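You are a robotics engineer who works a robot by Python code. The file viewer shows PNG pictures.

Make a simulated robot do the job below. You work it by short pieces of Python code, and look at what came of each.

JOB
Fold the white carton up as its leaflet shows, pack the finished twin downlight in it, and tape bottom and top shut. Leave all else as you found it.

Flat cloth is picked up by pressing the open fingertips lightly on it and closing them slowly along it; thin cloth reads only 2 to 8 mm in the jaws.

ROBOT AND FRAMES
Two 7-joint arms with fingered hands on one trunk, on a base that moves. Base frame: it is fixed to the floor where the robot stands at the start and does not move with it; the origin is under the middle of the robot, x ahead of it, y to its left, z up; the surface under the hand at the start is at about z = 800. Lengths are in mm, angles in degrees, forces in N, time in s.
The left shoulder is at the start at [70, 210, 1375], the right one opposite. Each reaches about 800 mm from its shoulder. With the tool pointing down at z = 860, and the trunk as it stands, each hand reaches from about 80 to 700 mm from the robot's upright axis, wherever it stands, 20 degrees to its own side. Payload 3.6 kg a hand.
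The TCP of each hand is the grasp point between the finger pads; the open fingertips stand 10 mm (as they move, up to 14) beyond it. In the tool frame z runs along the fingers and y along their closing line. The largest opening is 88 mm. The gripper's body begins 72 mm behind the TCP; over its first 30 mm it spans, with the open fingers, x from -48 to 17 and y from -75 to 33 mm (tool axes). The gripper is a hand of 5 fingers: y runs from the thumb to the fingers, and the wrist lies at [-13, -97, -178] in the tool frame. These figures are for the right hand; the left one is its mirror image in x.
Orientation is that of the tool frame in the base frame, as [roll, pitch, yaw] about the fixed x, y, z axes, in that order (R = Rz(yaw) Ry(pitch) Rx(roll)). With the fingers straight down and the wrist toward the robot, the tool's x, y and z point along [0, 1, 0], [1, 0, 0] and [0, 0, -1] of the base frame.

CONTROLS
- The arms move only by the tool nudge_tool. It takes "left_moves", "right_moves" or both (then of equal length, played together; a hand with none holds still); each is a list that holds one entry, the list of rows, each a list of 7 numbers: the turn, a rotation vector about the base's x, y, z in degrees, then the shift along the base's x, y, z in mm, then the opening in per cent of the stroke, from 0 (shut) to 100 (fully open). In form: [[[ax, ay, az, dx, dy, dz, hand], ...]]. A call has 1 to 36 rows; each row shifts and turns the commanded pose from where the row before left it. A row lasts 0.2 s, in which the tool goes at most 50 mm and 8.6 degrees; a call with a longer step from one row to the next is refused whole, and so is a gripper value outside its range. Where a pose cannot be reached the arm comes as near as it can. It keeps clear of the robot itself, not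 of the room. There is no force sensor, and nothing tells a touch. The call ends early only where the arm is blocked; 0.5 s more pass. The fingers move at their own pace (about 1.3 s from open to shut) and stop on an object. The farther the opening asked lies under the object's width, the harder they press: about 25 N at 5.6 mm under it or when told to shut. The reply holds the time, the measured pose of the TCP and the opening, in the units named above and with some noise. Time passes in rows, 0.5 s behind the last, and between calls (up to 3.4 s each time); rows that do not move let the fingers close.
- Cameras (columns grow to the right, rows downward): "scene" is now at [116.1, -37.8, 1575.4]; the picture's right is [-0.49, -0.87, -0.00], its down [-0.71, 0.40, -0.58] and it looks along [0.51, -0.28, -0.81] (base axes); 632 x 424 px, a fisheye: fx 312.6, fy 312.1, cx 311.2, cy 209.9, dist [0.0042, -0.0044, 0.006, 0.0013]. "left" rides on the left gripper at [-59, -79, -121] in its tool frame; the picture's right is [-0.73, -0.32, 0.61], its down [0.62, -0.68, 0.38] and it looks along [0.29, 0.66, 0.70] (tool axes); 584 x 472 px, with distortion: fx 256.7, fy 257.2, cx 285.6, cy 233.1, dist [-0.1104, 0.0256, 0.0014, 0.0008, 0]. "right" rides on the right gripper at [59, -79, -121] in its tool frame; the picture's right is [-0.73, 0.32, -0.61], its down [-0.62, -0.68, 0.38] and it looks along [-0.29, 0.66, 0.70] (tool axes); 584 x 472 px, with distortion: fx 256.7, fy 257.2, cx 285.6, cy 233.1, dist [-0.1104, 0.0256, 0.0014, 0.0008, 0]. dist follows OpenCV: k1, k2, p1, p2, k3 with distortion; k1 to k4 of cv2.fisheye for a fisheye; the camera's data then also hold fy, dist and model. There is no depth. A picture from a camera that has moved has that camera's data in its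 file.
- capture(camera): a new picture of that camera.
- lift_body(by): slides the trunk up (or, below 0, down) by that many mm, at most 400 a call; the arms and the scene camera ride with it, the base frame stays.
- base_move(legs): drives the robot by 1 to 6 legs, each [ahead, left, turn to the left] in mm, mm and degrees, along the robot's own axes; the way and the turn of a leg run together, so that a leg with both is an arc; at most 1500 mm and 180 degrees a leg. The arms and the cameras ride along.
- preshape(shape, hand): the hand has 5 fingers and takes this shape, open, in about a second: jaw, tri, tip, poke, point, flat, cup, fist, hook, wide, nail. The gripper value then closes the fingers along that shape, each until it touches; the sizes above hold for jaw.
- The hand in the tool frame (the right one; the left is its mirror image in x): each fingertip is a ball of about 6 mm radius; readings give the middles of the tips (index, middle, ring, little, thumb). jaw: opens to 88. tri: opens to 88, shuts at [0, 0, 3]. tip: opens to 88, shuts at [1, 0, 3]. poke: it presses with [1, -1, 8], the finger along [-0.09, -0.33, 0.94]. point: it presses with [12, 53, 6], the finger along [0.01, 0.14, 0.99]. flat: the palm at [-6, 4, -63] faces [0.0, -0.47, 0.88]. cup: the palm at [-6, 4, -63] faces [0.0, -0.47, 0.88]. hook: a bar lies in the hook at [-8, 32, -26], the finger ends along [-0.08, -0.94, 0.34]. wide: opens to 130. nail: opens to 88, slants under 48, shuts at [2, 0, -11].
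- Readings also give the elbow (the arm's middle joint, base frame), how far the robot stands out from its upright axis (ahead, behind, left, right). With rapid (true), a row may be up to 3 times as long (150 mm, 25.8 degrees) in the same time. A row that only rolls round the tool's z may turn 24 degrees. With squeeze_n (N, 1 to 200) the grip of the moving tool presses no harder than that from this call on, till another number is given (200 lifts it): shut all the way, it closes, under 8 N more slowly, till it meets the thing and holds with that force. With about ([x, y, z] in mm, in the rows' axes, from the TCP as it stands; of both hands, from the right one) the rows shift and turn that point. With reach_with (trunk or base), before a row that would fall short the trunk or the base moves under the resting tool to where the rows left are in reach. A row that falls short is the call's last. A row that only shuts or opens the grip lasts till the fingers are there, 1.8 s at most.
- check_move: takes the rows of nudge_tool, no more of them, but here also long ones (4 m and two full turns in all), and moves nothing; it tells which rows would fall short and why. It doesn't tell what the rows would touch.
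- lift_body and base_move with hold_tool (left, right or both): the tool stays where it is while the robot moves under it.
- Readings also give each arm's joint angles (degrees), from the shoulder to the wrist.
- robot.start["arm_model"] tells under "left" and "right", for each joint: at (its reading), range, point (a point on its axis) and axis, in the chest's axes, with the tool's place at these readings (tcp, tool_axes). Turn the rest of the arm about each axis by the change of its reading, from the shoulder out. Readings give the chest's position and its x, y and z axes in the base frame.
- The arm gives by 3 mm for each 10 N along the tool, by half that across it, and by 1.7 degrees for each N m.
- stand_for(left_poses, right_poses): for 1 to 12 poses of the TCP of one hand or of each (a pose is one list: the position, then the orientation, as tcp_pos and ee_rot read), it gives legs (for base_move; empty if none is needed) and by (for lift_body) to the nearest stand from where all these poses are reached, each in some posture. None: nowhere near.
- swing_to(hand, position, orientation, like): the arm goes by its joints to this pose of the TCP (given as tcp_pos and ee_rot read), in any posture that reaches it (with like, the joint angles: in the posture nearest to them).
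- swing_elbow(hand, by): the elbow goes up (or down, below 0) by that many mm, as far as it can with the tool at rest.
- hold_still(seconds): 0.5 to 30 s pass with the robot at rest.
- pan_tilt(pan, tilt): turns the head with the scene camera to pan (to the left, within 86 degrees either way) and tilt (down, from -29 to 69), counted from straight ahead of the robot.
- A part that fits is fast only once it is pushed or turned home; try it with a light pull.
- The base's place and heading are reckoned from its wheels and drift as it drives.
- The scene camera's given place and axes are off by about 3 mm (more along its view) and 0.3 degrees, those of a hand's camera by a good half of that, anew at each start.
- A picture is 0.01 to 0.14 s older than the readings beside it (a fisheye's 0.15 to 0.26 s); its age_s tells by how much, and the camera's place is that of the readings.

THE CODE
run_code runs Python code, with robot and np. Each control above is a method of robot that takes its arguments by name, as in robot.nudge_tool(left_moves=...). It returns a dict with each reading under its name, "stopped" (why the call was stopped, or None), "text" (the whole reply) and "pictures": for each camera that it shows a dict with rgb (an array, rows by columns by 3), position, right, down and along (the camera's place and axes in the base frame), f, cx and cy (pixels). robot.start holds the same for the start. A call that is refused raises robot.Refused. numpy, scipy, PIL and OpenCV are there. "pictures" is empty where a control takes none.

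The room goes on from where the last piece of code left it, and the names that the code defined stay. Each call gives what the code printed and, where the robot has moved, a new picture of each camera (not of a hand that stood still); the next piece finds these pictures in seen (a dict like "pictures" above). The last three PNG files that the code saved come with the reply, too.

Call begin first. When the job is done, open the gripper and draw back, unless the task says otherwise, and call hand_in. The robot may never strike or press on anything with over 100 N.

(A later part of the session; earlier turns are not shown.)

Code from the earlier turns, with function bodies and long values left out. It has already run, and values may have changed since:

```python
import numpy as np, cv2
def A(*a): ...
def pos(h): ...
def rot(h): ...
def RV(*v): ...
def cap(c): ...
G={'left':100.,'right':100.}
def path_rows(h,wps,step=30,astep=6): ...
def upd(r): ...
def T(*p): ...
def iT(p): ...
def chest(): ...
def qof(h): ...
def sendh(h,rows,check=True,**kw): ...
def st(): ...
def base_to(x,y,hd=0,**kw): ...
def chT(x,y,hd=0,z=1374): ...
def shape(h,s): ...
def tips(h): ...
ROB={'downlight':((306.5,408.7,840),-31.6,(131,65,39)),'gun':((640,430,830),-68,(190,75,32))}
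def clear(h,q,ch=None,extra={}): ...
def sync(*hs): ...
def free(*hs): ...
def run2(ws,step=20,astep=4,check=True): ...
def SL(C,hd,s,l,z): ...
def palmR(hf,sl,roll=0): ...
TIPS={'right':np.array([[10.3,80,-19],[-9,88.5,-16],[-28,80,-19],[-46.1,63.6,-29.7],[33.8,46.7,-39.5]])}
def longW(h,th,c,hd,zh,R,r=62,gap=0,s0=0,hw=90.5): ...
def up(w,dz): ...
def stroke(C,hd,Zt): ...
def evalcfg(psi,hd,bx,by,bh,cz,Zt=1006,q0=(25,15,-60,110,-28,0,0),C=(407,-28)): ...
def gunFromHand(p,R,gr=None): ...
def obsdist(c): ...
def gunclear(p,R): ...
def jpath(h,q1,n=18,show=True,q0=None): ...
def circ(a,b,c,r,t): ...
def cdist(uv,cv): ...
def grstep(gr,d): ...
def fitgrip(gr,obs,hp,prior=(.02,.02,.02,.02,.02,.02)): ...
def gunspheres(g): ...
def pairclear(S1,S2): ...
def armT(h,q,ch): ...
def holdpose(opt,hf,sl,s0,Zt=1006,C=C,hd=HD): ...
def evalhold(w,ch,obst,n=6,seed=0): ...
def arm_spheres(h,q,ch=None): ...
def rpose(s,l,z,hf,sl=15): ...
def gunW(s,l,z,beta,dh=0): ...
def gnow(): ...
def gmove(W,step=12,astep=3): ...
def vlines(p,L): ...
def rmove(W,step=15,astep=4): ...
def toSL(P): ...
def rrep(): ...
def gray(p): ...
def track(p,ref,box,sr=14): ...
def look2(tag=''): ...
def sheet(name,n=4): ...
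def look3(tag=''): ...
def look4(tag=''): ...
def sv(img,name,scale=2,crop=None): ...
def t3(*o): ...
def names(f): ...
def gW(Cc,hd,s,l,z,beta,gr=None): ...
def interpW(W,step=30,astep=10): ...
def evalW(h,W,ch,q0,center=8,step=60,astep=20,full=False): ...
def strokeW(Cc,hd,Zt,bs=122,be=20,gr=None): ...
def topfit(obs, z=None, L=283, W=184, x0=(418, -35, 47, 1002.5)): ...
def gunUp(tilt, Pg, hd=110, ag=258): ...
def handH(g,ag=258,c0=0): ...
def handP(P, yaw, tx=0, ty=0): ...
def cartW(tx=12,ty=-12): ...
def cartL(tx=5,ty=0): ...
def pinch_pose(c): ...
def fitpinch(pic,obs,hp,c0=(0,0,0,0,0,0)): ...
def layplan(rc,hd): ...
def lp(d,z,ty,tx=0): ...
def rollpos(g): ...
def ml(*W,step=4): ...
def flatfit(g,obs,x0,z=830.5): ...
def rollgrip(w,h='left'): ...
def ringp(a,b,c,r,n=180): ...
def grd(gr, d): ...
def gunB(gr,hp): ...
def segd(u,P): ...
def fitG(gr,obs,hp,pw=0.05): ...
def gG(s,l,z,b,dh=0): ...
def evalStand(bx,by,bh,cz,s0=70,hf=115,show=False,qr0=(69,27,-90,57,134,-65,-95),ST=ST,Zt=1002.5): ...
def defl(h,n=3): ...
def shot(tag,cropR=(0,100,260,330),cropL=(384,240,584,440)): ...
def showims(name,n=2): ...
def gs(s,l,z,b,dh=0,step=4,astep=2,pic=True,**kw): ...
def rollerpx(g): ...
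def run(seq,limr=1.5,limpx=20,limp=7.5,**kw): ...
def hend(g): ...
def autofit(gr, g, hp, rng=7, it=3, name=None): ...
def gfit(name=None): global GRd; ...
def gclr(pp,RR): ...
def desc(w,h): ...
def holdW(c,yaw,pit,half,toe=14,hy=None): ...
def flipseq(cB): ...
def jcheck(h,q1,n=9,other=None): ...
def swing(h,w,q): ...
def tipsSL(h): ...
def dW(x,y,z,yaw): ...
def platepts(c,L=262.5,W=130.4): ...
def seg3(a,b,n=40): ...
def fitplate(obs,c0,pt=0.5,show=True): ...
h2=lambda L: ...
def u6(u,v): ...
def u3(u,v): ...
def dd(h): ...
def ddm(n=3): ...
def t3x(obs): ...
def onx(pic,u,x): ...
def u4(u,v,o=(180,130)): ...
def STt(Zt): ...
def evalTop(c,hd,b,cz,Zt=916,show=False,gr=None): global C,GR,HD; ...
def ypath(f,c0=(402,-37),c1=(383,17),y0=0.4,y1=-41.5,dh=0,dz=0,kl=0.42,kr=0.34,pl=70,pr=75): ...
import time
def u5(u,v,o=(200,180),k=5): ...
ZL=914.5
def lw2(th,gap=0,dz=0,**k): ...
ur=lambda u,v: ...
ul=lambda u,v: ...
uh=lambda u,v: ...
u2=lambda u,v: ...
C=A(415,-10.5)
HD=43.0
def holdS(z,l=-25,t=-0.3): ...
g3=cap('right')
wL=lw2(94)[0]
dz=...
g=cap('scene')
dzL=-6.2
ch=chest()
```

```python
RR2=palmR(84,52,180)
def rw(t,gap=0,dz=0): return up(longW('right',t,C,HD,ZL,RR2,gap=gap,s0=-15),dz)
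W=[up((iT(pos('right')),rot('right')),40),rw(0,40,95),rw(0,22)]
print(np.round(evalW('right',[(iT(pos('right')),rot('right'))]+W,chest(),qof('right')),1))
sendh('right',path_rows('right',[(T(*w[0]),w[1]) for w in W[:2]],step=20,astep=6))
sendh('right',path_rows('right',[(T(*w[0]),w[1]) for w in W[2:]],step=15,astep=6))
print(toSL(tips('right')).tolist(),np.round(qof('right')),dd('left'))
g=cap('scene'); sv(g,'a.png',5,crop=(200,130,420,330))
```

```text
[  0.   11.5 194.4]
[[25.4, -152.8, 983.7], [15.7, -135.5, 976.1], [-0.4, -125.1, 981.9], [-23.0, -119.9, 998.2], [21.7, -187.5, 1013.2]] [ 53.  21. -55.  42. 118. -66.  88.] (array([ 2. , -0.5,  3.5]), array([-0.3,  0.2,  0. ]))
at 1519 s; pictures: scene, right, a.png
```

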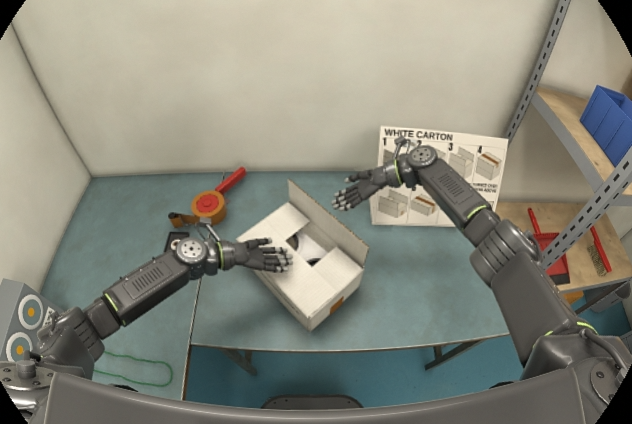

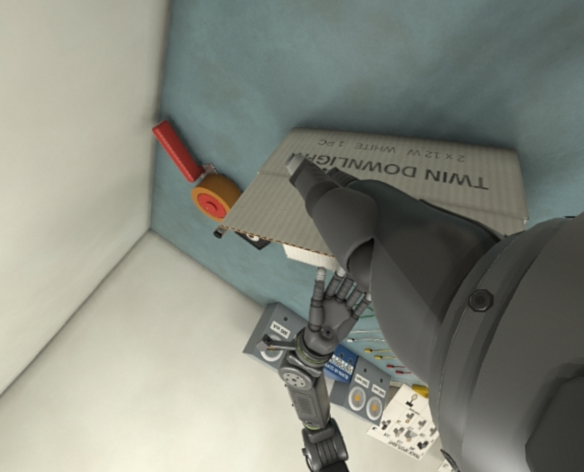

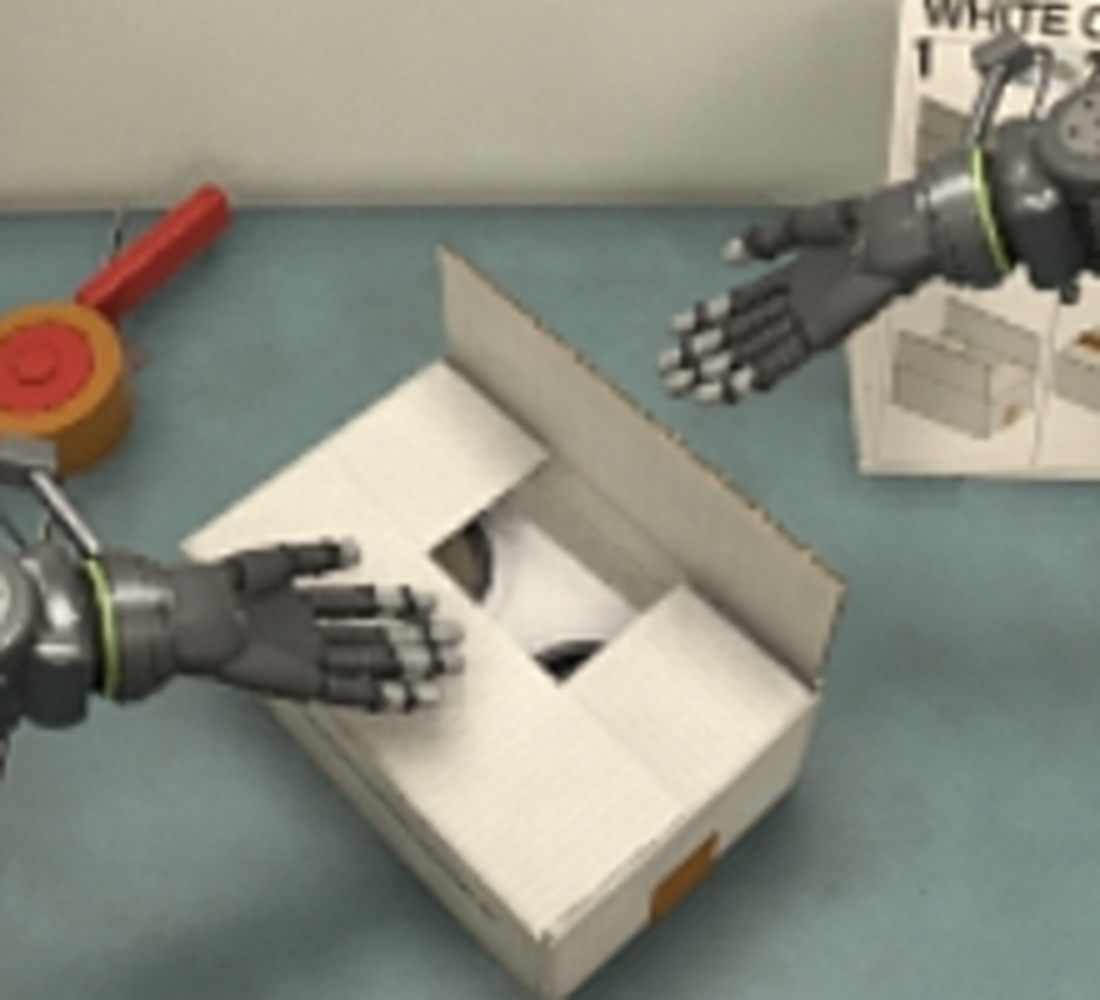

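```python
for seq_ in ((0,10,18),(26,35)):
    sendh('right',path_rows('right',[(T(*w[0]),w[1]) for w in [rw(t) for t in seq_]],step=6,astep=5))
    print(seq_,dd('left'),dd('right'))
g=cap('scene'); sv(g,'a.png',5,crop=(200,130,420,330))
```

```text
(0, 10, 18) (array([ 0.7, -0.1,  3.9]), array([-0.3,  0.3, -0.2])) (array([1.2, 1.4, 1.3]), array([-0.3, -0.3, -0. ]))
(26, 35) (array([ 0.8, -0.6,  4.4]), array([-0.5,  0.2, -0.2])) (array([ 0.6, -0.3,  0.9]), array([-0.4, -0.6,  0.2]))
at 1523 s; pictures: scene, right, a.png
```

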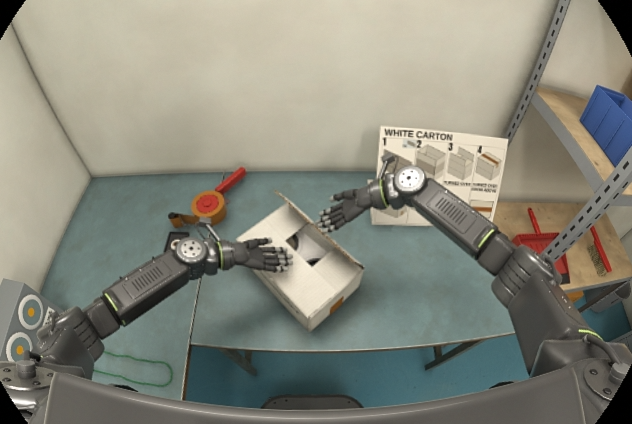

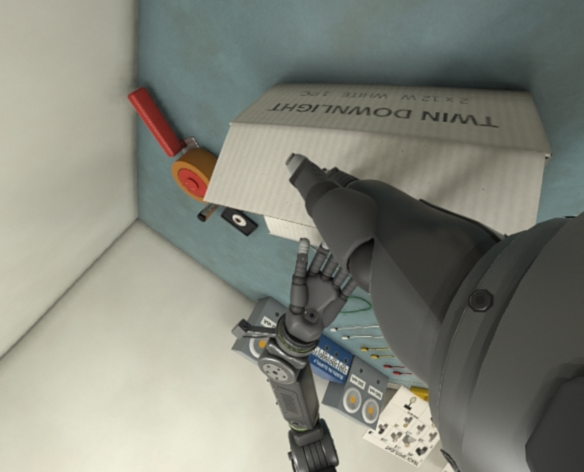

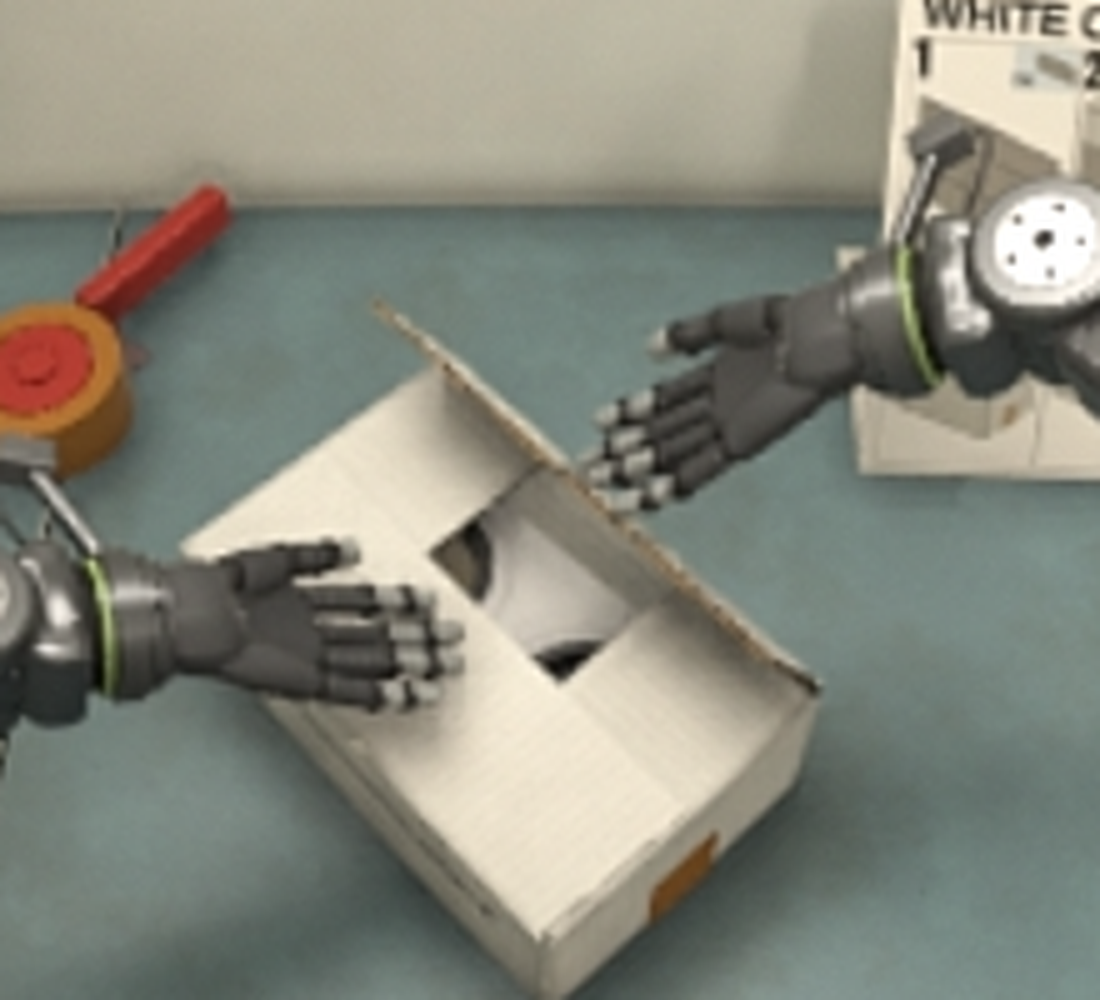

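```python
for t in (45,56,67,78,86,91,95,98):
    sendh('right',path_rows('right',[(T(*w[0]),w[1]) for w in [rw(t)]],step=5,astep=5))
    dl,dr=dd('left'),dd('right');print(t,dl,dr,toSL(tips('right'))[1].tolist())
    if np.linalg.norm(dr[1])>2.3 or dr[0][2]>3.5: print('guard');break
tR=t
g=cap('scene'); sv(g,'a.png',5,crop=(200,150,420,350))
```

```text
45 (array([ 0.8, -0.6,  4.4]), array([-0.4,  0.3, -0.2])) (array([ 0.2, -0.9,  0.5]), array([-0.4, -0.5, -0. ])) [-2.6, -56.0, 966.3]
56 (array([1. , 0.6, 4.5]), array([-0.5,  0.2,  0.1])) (array([-0.2,  0.6,  1.6]), array([-0.2, -0.2, -0.1])) [-6.0, -43.5, 957.5]
67 (array([1.2, 0.6, 4.8]), array([-0.5,  0.1,  0. ])) (array([-1.5,  2. ,  1.8]), array([-0.2, -0.1,  0.1])) [-7.4, -32.9, 949.9]
78 (array([1.1, 0.8, 4.2]), array([-0.5,  0.1,  0. ])) (array([-0.3,  2. ,  2.2]), array([-0.2,  0. , -0.1])) [-11.7, -31.0, 938.5]
86 (array([1.2, 0.7, 4.3]), array([-0.5,  0.1, -0.1])) (array([-0.6,  0.3,  0.3]), array([-0.1, -0.2, -0.2])) [-11.5, -29.2, 929.3]
91 (array([1.1, 0.8, 4.3]), array([-0.5,  0.1, -0.1])) (array([-0.7,  2.1,  2.6]), array([ 0.1, -0.1,  0. ])) [-13.7, -24.8, 924.5]
95 (array([0.7, 0.4, 4.4]), array([-0.6, -0. , -0.3])) (array([-2.3,  1.4,  2.7]), array([0.2, 0.1, 0.1])) [-14.8, -23.2, 920.8]
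98 (array([0.6, 0.3, 4.5]), array([-0.6, -0. ,  0. ])) (array([-2.3,  0.6,  4.5]), array([ 0.1,  0.2, -0. ])) [-16.0, -25.9, 920.7]
guard
at 1532 s; pictures: scene, right, a.png
```

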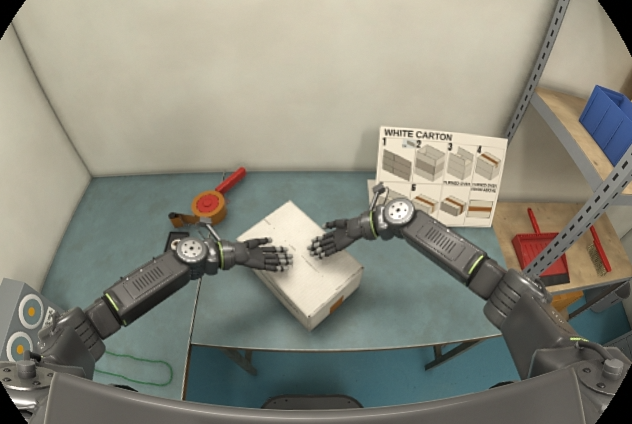

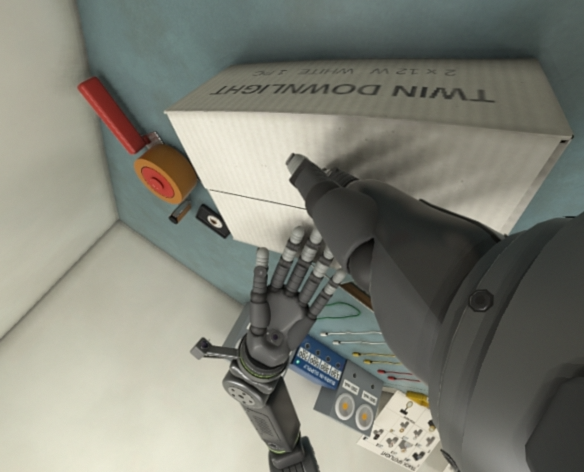

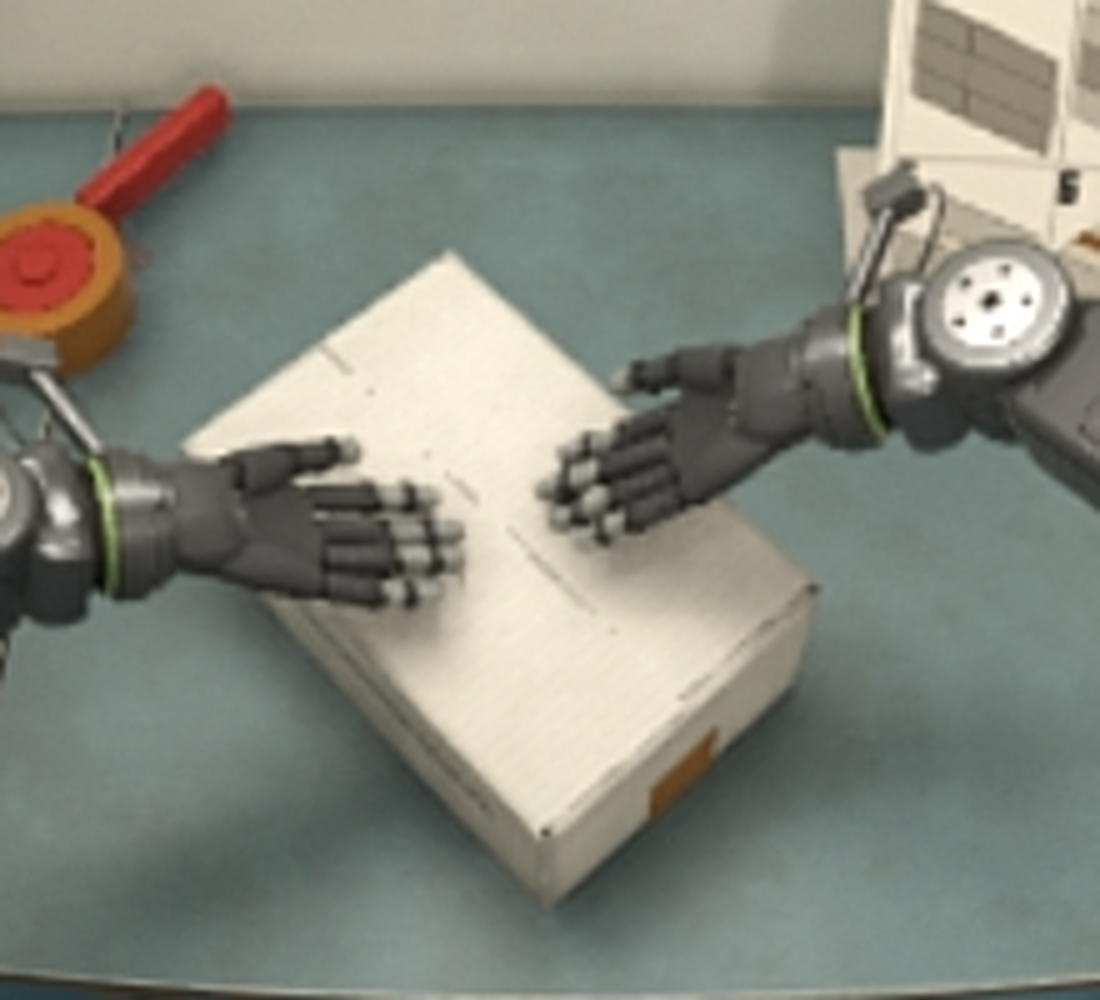

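```python
x0=topfit([(g,[u5(545,835,(200,150)),u5(180,445,(200,150)),u5(448,250,(200,150)),u5(820,588,(200,150))])],z=910.5,L=283,W=184,x0=(415,-10,43,910))
upd(robot.hold_still(seconds=8))
t0=time.time()
for b in ((-90,-47,0),(-90,-80,0),(-90,-20,-5),(-110,-47,0),(-75,-47,0),(-85,-30,-5),(-100,-60,0)):
    print(b,[(cz,evalTop((415,-10.5),43,b,cz,Zt=915).tolist()) for cz in (1175,1200)])
print(time.time()-t0)
```

```text
top [415.5  -6.6  43.  910.4] res [-0.2 -0.  -0.5 -0.9 -0.3  1.2  1.  -0.2 -0.1]
(-90, -47, 0) [(1175, [0.0, 4.3, 29.0, 8.0, 18.5]), (1200, [4.7, 2.0, 29.0, 8.0, 19.0])]
(-90, -80, 0) [(1175, [5.6, 2.0, 29.0, 8.0, 20.2]), (1200, [21.7, 2.0, 29.0, 8.0, 20.6])]
(-90, -20, -5) [(1175, [0.0, 9.8, 28.8, 8.0, 14.8]), (1200, [0.0, 6.3, 28.8, 8.0, 15.1])]
(-110, -47, 0) [(1175, [4.6, 2.0, 49.0, 8.0, 16.1]), (1200, [14.2, 2.0, 49.0, 8.0, 16.4])]
(-75, -47, 0) [(1175, [0.0, 7.4, 14.0, 8.0, 20.3]), (1200, [0.0, 2.6, 14.0, 8.0, 20.8])]
(-85, -30, -5) [(1175, [0.0, 8.0, 22.9, 8.0, 16.0]), (1200, [0.0, 5.9, 22.9, 8.0, 16.3])]
(-100, -60, 0) [(1175, [3.3, 2.0, 39.0, 8.0, 18.0]), (1200, [18.5, 2.0, 39.0, 8.0, 18.4])]
9.974636793136597
at 1540 s; pictures: scene
```

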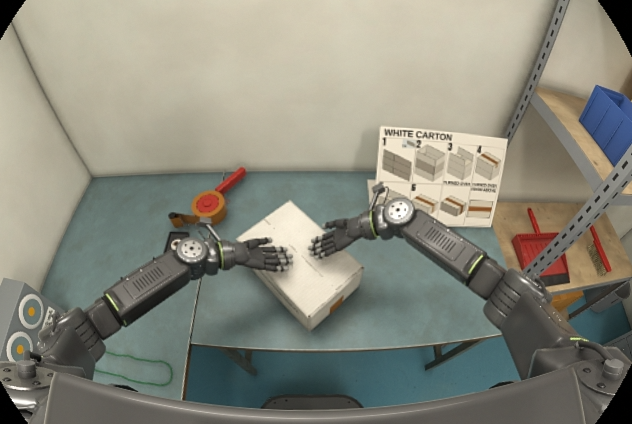

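```python
Sv=SL((0,0),HD,1,0,0)
def shf(w,d): return (np.array(w[0])+d,w[1])
wl1=shf(up(wL,dzL),Sv*60); wr1=shf(rw(98),Sv*-55)
run2([(up(wL,4),up(rw(98),10)),(up(wl1,10),up(wr1,10))],step=10)
run2([(wl1,wr1)],step=4); print(dd('left'),dd('right'))
def mv(w,f,c0=A(413,-9),c1=A(376,16),dy=7):
    Y=RV(0,0,dy*f); c=c0*(1-f)+c1*f
    return (np.r_[c,0]+Y@(np.array(w[0])-np.r_[c0,0]),Y@w[1])
run2([(mv(wl1,f),mv(wr1,f)) for f in (.25,.5,.75,1)],step=5,astep=1); print(dd('left'),dd('right'))
g=cap('scene'); sv(g,'a.png',5,crop=(200,170,420,370))
```

```text
(array([1.1, 0.4, 2.1]), array([ 0.3,  0.3, -0.2])) (array([-0.8, -1.3,  3.5]), array([-0.6,  0.3,  0. ]))
(array([ 4.4, -3.8,  5.7]), array([-0.7, -0.9, -0. ])) (array([ 2.6, -0.8,  4.7]), array([-0.4, -0.8, -0.4]))
at 1547 s; pictures: scene, right, left, a.png
```

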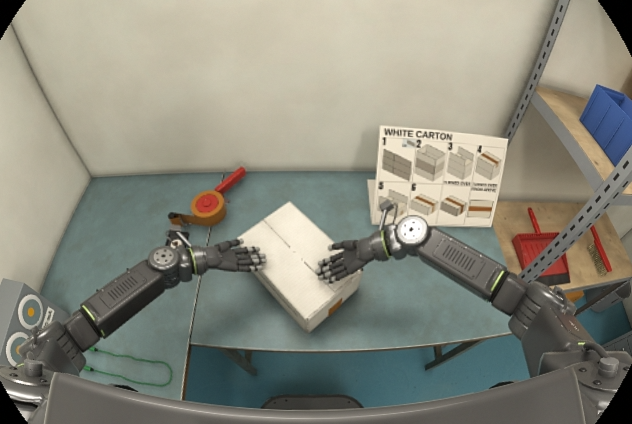

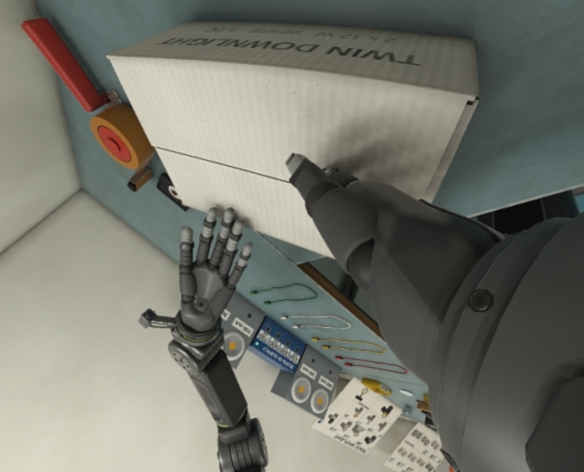

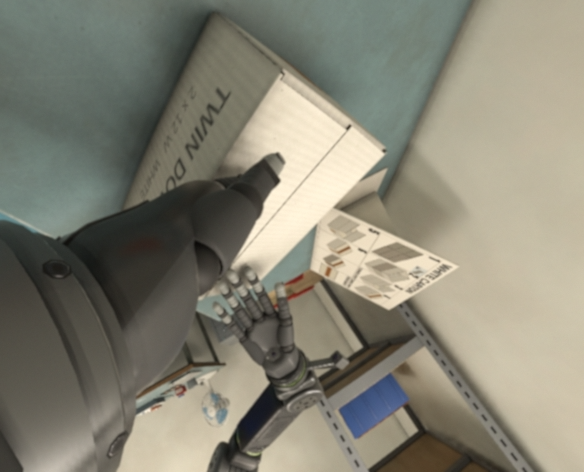

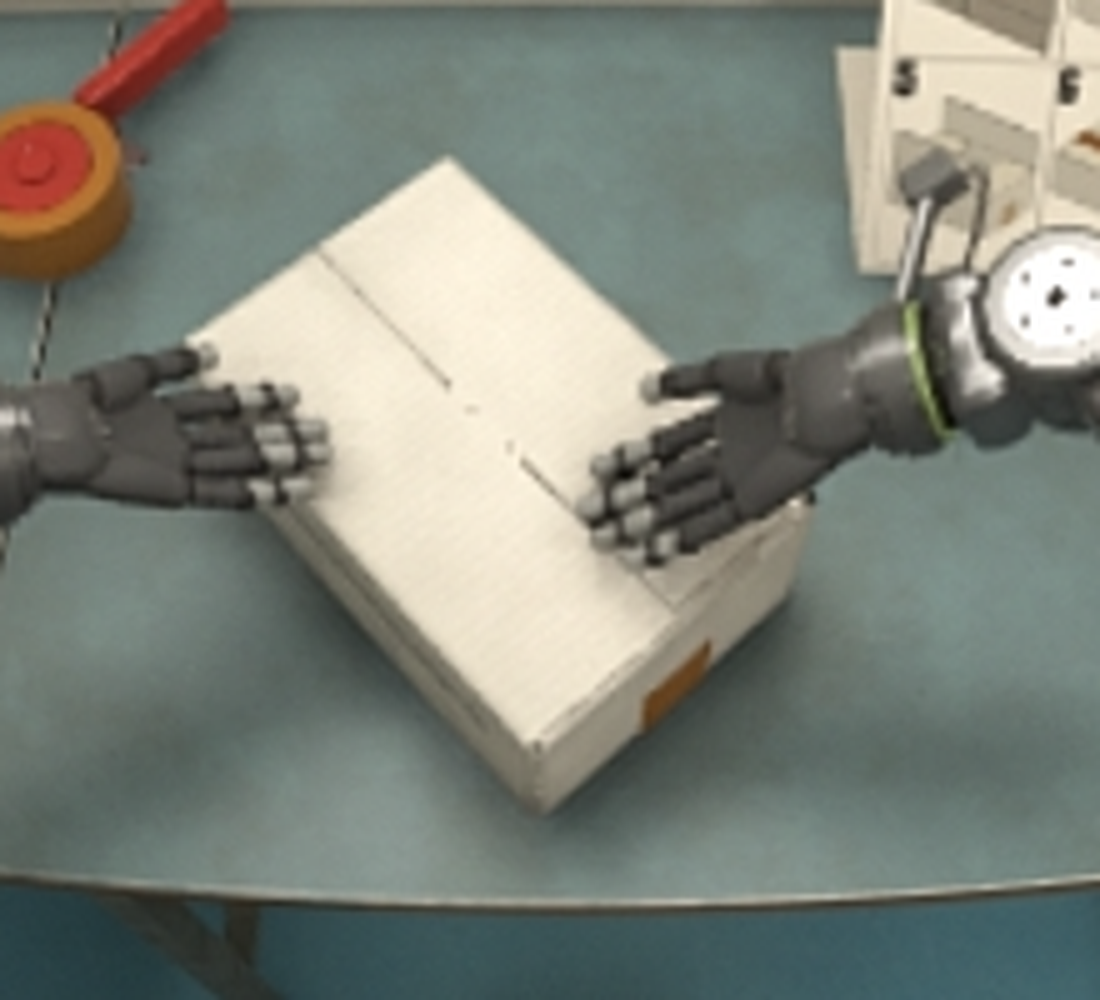

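```python
wl2,wr2=mv(wl1,1),mv(wr1,1)
Lv=SL((0,0),HD,0,1,0)
run2([(shf(up(wl2,12),Lv*-3),shf(up(wr2,12),Lv*-8)),(shf(up(wl2,40),Lv*10),shf(up(wr2,45),Lv*-35)),(shf(up(wl2,100),Lv*70),shf(up(wr2,100),Lv*-90))],step=8)
free()
upd(robot.hold_still(seconds=3))
st()
g=cap('scene'); sv(g,'a.png',5,crop=(200,170,420,370))
```

```text
left T [ 351.4  145.7 1101.8] z [ 0.46 -0.84  0.28] y [ 0.14 -0.25 -0.96] open 0.0 flat q [  8  70 -40 112 141 -24  88] elbT [   6.  447. 1254.]
right T [ 424.9 -121.  1103.7] z [-0.02  0.99  0.17] y [-0.01  0.17 -0.99] open 80.6 flat q [ 45  43 -57  82 120 -60 100] elbT [ 155. -443. 1213.]
baseT [-98.95 -43.61] hd 0.1 chest z 1373.7 t 1554.9
at 1555 s; pictures: scene, right, left, a.png
```

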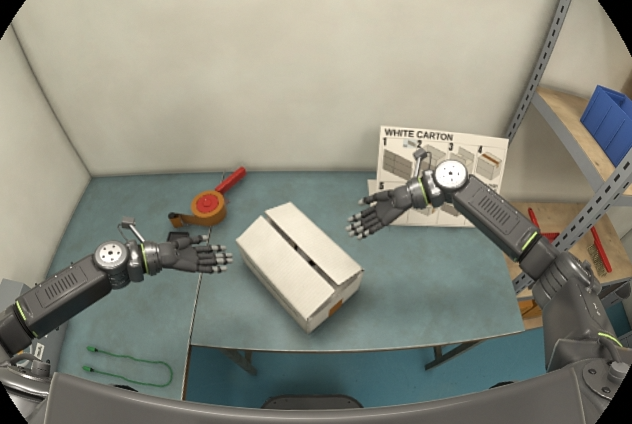

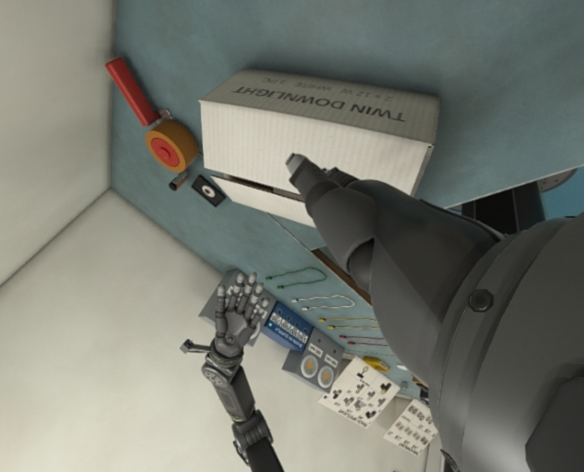

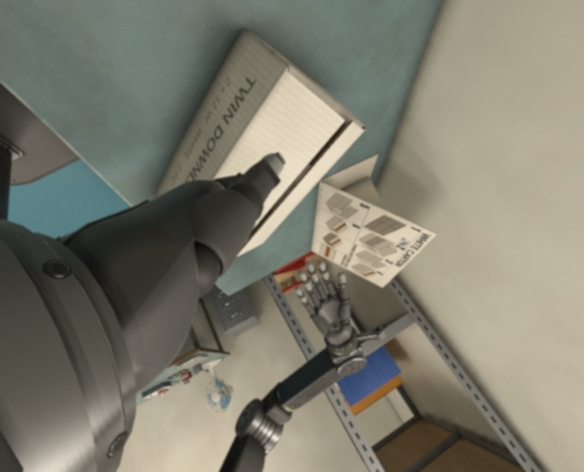

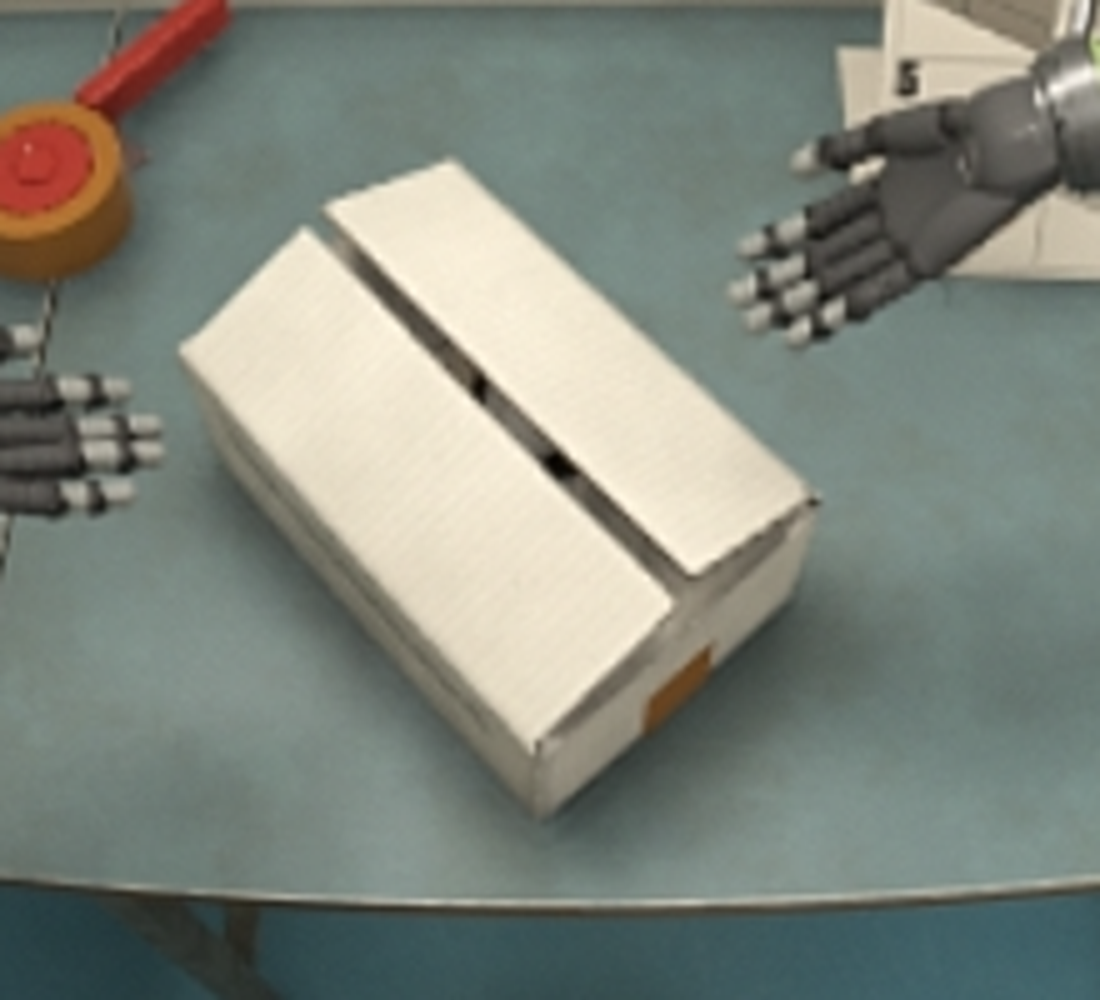

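```python
uo=lambda u,v:u5(u,v,(200,170))
x0=topfit([(g,[uo(540,745),uo(180,350),uo(450,157),uo(820,500)])],z=909,L=283,W=184,x0=(415,-10,43,910))
C=x0[:2]-A(4,1.5);HD=x0[2]; print(C,HD); ROB['carton']=((C[0],C[1],872),HD,(142,92.5,70))
def pushW(l,s0,z=868,R=None):
    R=RR2 if R is None else R
    w=longW('right',0,C,HD,z-62,R,gap=0,s0=s0,hw=90)
    return shf(w,SL((0,0),HD,0,l,0))
for cz in (1373,1310,1280):
    ch=chT(-99,-43.6,0,cz)
    for R in (RR2,palmR(95,55,180)):
        W=[up(pushW(-30,20,R=R),100),pushW(-20,20,R=R),pushW(40,20,R=R)]
        print(cz,np.round(evalW('right',W,ch,qof('right')),1))
w=pushW(0,20); print(toSL(np.array([w[0]+iT(w[1]@t) for t in TIPS['right']])).tolist())
```

```text
top [413.2  -6.   42.4 908.9] res [-0.1  0.2 -0.7 -0.9 -0.2  0.8  1.  -0.2 -0.1]
[409.21  -7.54] 42.38296070935407
1373 [ 55.4   9.6 142.3]
1373 [ 70.6   5.4 151.1]
1310 [ 19.9   9.4 159.4]
1310 [ 37.4   2.  165.8]
1280 [  4.1  10.2 169.4]
1280 [ 24.6   2.  180.2]
[[61.7, -131.3, 875.9], [52.2, -113.9, 868.0], [36.3, -102.6, 875.9], [14.3, -98.0, 890.2], [57.9, -166.1, 905.1]]
at 1555 s; pictures: none, as the robot has not moved
```

```python
ch=chT(-50,-43.6,0,1300)
W=[up(pushW(-30,20),100),pushW(-20,20),pushW(40,20)]
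print(np.round(evalW('right',W,ch,qof('right')),1))
free()
run2([((iT(pos('left'))+A(-10,60,50),rot('left')),(iT(pos('right'))+A(20,-10,50),rot('right')))],step=20)
base_to(-50,-43.6,0)
upd(robot.lift_body(by=float(1300-chest()[0][2])))
sendh('right',path_rows('right',[(T(*w[0]),w[1]) for w in W[:2]],step=18,astep=5))
st(); print(toSL(tips('right')).tolist())
g=cap('scene'); sv(g,'a.png',4,crop=(180,170,440,400))
```

```text
[  0.   18.9 170.2]
left T [ 389.   205.2 1080.1] z [ 0.47 -0.84  0.29] y [ 0.14 -0.25 -0.96] open 0.0 flat q [-16  79 -10 114 151 -32  85] elbT [  23.  469. 1231.]
right T [548.3 -70.9 958.2] z [0.1  0.98 0.18] y [ 0.01  0.17 -0.98] open 80.6 flat q [ 47  22 -55  50 117 -59  89] elbT [ 250. -343. 1114.]
baseT [-51.98 -44.36] hd 0.3 chest z 1300.9 t 1561.9
[[63.2, -151.0, 876.1], [53.6, -133.4, 868.8], [37.5, -122.6, 874.4], [15.7, -118.3, 890.1], [59.8, -185.8, 905.6]]
at 1562 s; pictures: scene, right, left, a.png
```

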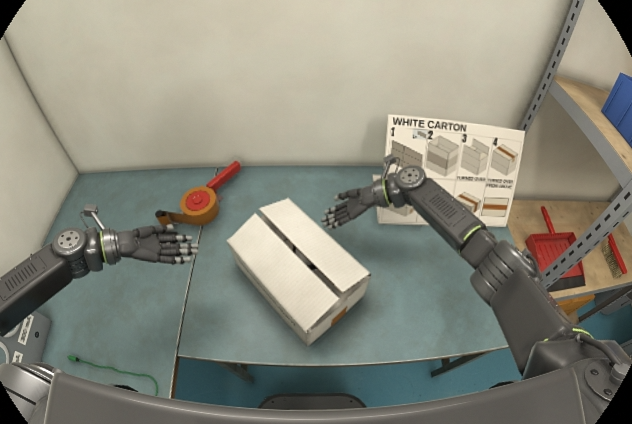

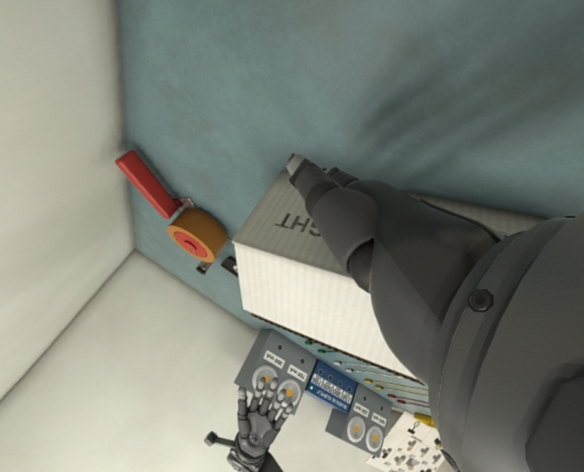

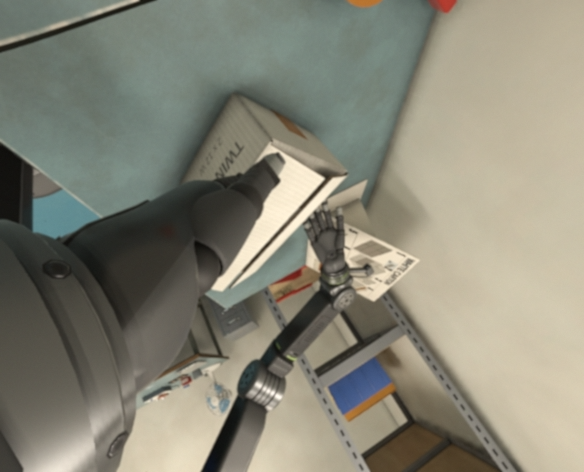

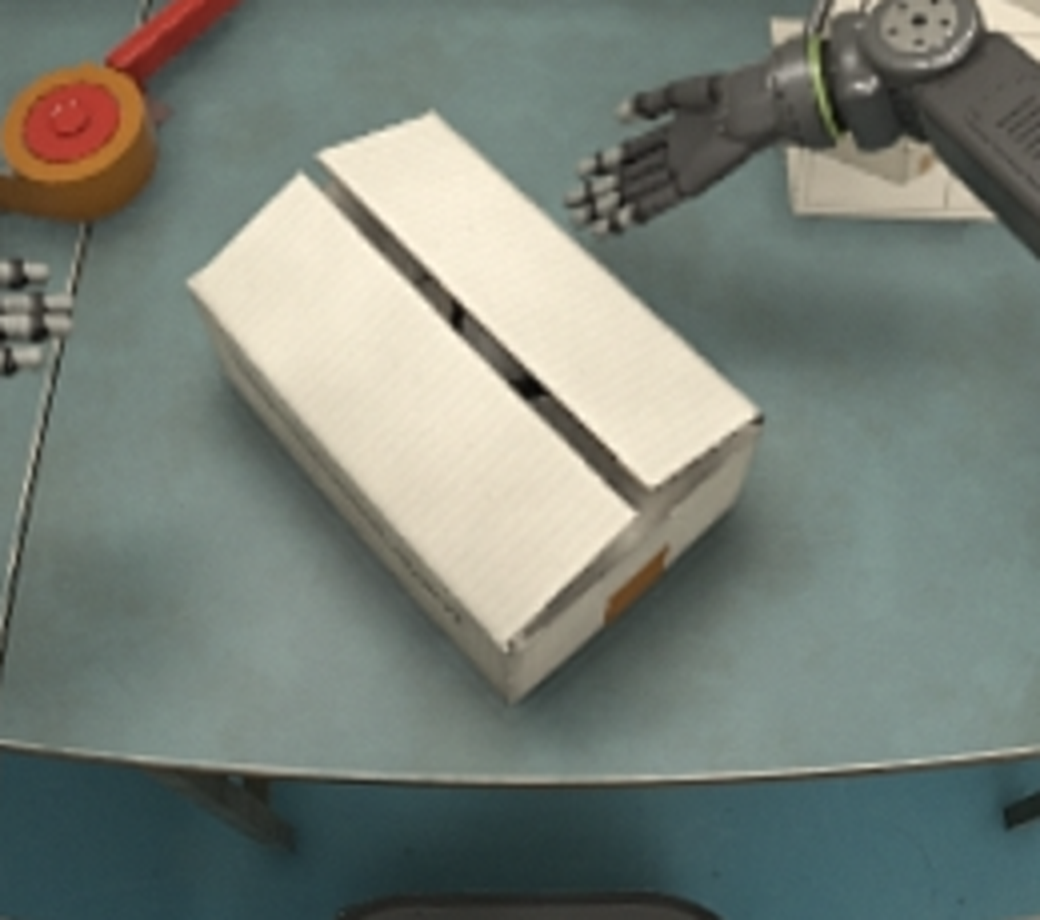

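```python
sync('right')
sendh('right',path_rows('right',[(T(*w[0]),w[1]) for w in (pushW(0,22),pushW(24,22))],step=4,astep=5)); print(dd('right'))
g=cap('scene'); sv(g,'a.png',4,crop=(180,170,440,400))
```

```text
(array([-1.2, -0.3, -0.6]), array([-0.3, -0.5, -0. ]))
at 1565 s; pictures: scene, right, a.png
```

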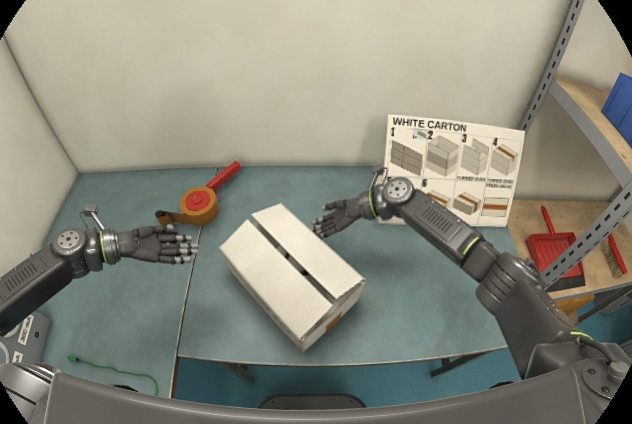

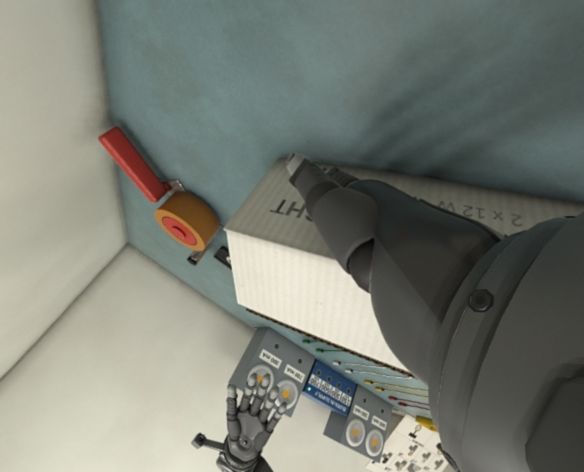

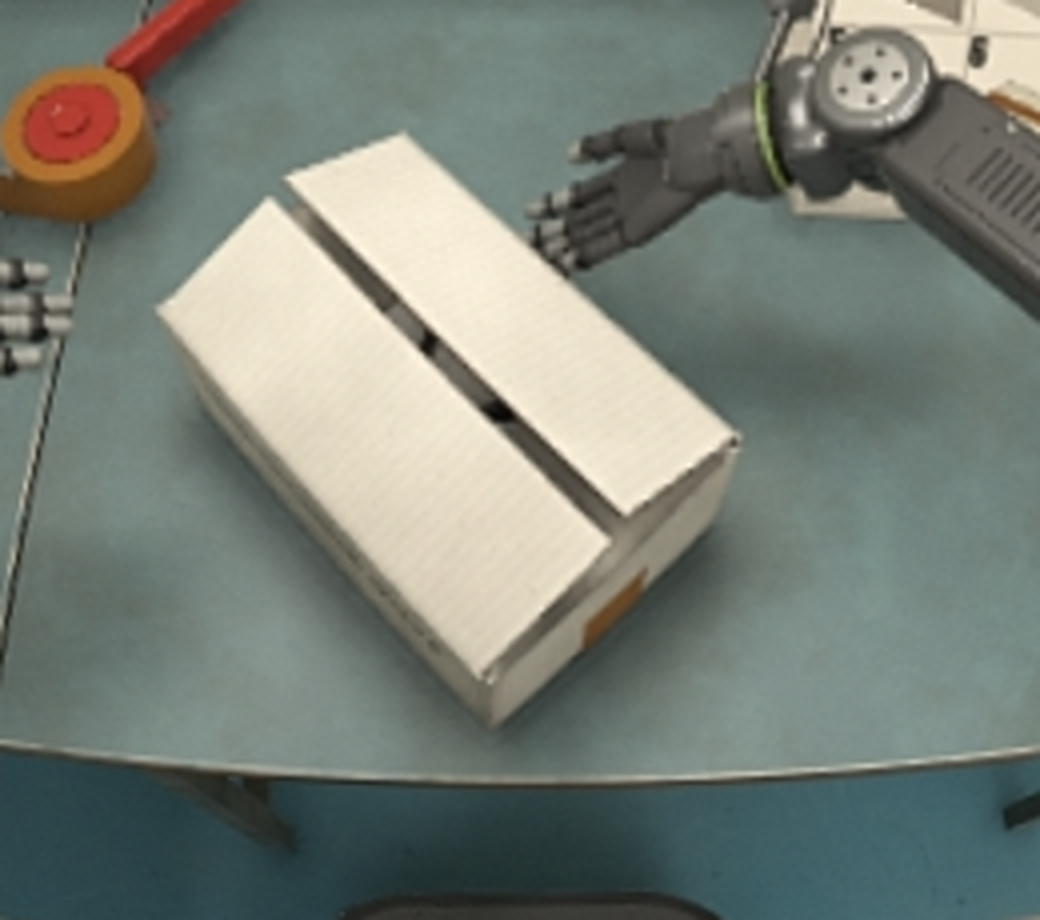

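```python
uo=lambda u,v:u5(u,v,(180,170),4)
x0=topfit([(g,[uo(487,678),uo(156,310),uo(403,132),uo(742,440)])],z=909,L=283,W=184,x0=(400,0,43,910))
C=x0[:2]-A(4,1.5);HD=x0[2]; print(C,HD); ROB['carton']=((C[0],C[1],872),HD,(142,92.5,70))
sendh('right',path_rows('right',[(T(*w[0]),w[1]) for w in (pushW(-10,22),pushW(-10,70))],step=10,astep=5))
sendh('right',path_rows('right',[(T(*w[0]),w[1]) for w in (pushW(0,70),pushW(21,66))],step=4,astep=5)); print(dd('right'))
g=cap('scene'); sv(g,'a.png',4,crop=(180,170,440,400))
```

```text
top [396.2   8.4  43.5 909. ] res [-0.1 -0.4 -0.2 -0.8 -0.7  1.   0.9  0.3 -0. ]
[392.17   6.86] 43.505651986040306
(array([-1.4, -1. , -0.5]), array([-0.2, -0.5,  0.1]))
at 1569 s; pictures: scene, right, a.png
```

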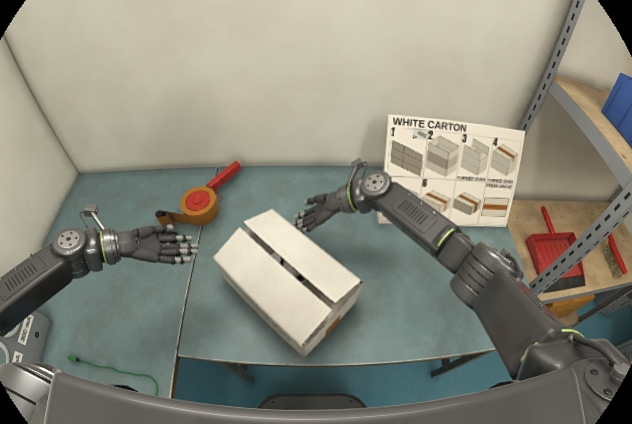

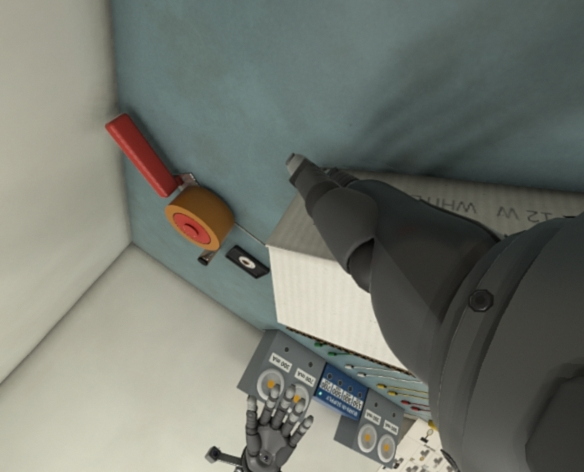

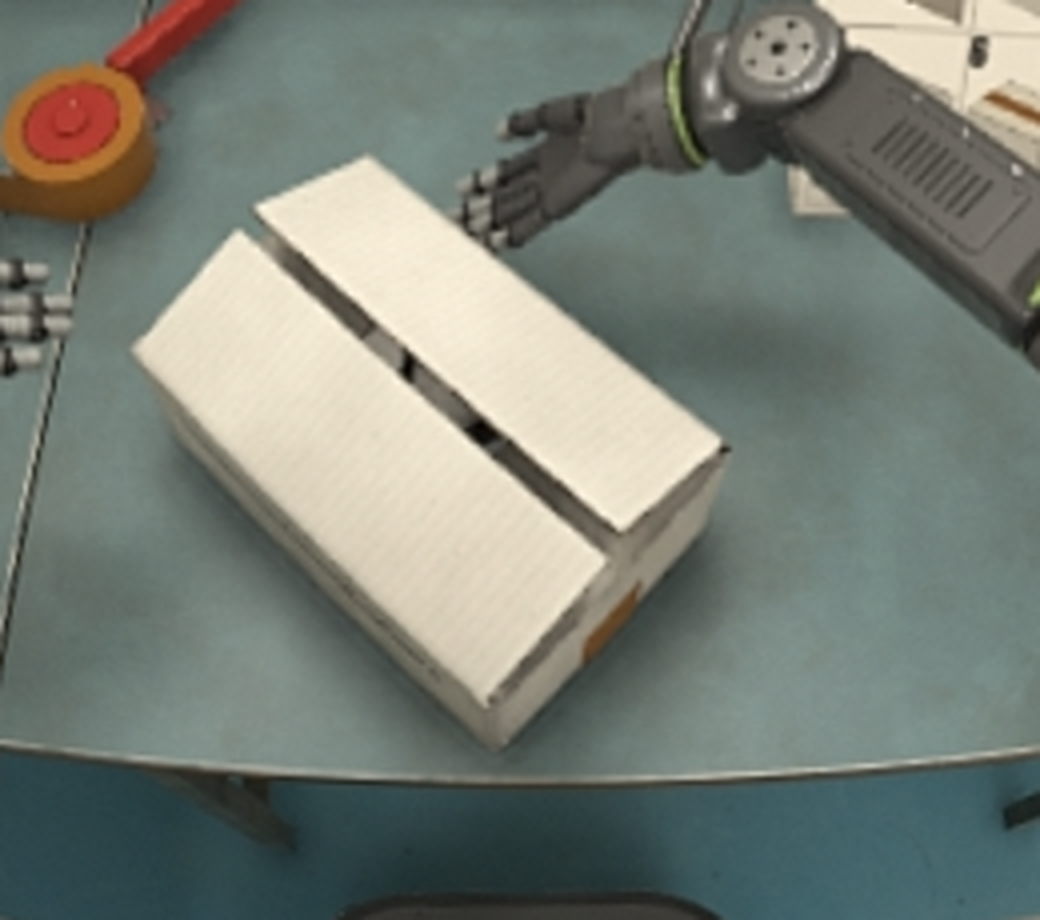

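```python
sendh('right',path_rows('right',[(T(*w[0]),w[1]) for w in (pushW(0,66),up(pushW(-25,50),130))],step=15,astep=5))
x0=topfit([(g,[uo(494,703),uo(132,352),uo(367,155),uo(730,448)])],z=909,L=283,W=184,x0=(400,0,43,910))
C=x0[:2]-A(4,1.5);HD=x0[2]; print(C,HD); ROB['carton']=((C[0],C[1],872),HD,(142,92.5,70))
free(); st()
for b in ((-110,-47,0),(-120,-47,0),(-110,-30,0),(-115,-30,-2)):
    print(b,[(cz,evalTop(tuple(C),HD,b,cz,Zt=915).tolist()) for cz in (1180,1195)])
g=cap('scene'); sv(g,'a.png',4,crop=(120,130,380,330))
```

```text
top [380.5  16.9  47.6 908.9] res [-0.2 -0.2 -0.7 -1.  -0.4  1.1  1.2 -0.  -0.1]
[376.48  15.41] 47.639806762114205
left T [ 388.9  205.4 1080. ] z [ 0.47 -0.84  0.29] y [ 0.14 -0.25 -0.96] open 0.0 flat q [-17  79 -10 114 151 -32  85] elbT [  23.  469. 1231.]
right T [ 556.4  -39.3 1086.7] z [0.1  0.98 0.17] y [ 0.02  0.17 -0.99] open 80.6 flat q [ 57  28 -59  71 113 -56 113] elbT [ 261. -374. 1159.]
baseT [-51.98 -44.36] hd 0.3 chest z 1298.5 t 1572.1
(-110, -47, 0) [(1180, [0.0, 7.1, 12.8, 12.0, 22.2]), (1195, [0.0, 7.9, 12.8, 12.0, 22.5])]
(-120, -47, 0) [(1180, [0.0, 8.5, 22.8, 12.0, 21.0]), (1195, [0.0, 6.3, 22.8, 12.0, 21.3])]
(-110, -30, 0) [(1180, [0.0, 9.0, 12.8, 12.0, 21.3]), (1195, [0.0, 10.5, 12.8, 12.0, 21.6])]
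(-115, -30, -2) [(1180, [0.0, 8.4, 17.5, 12.0, 19.9]), (1195, [0.0, 10.3, 17.5, 12.0, 20.1])]
at 1572 s; pictures: scene, right, a.png
```

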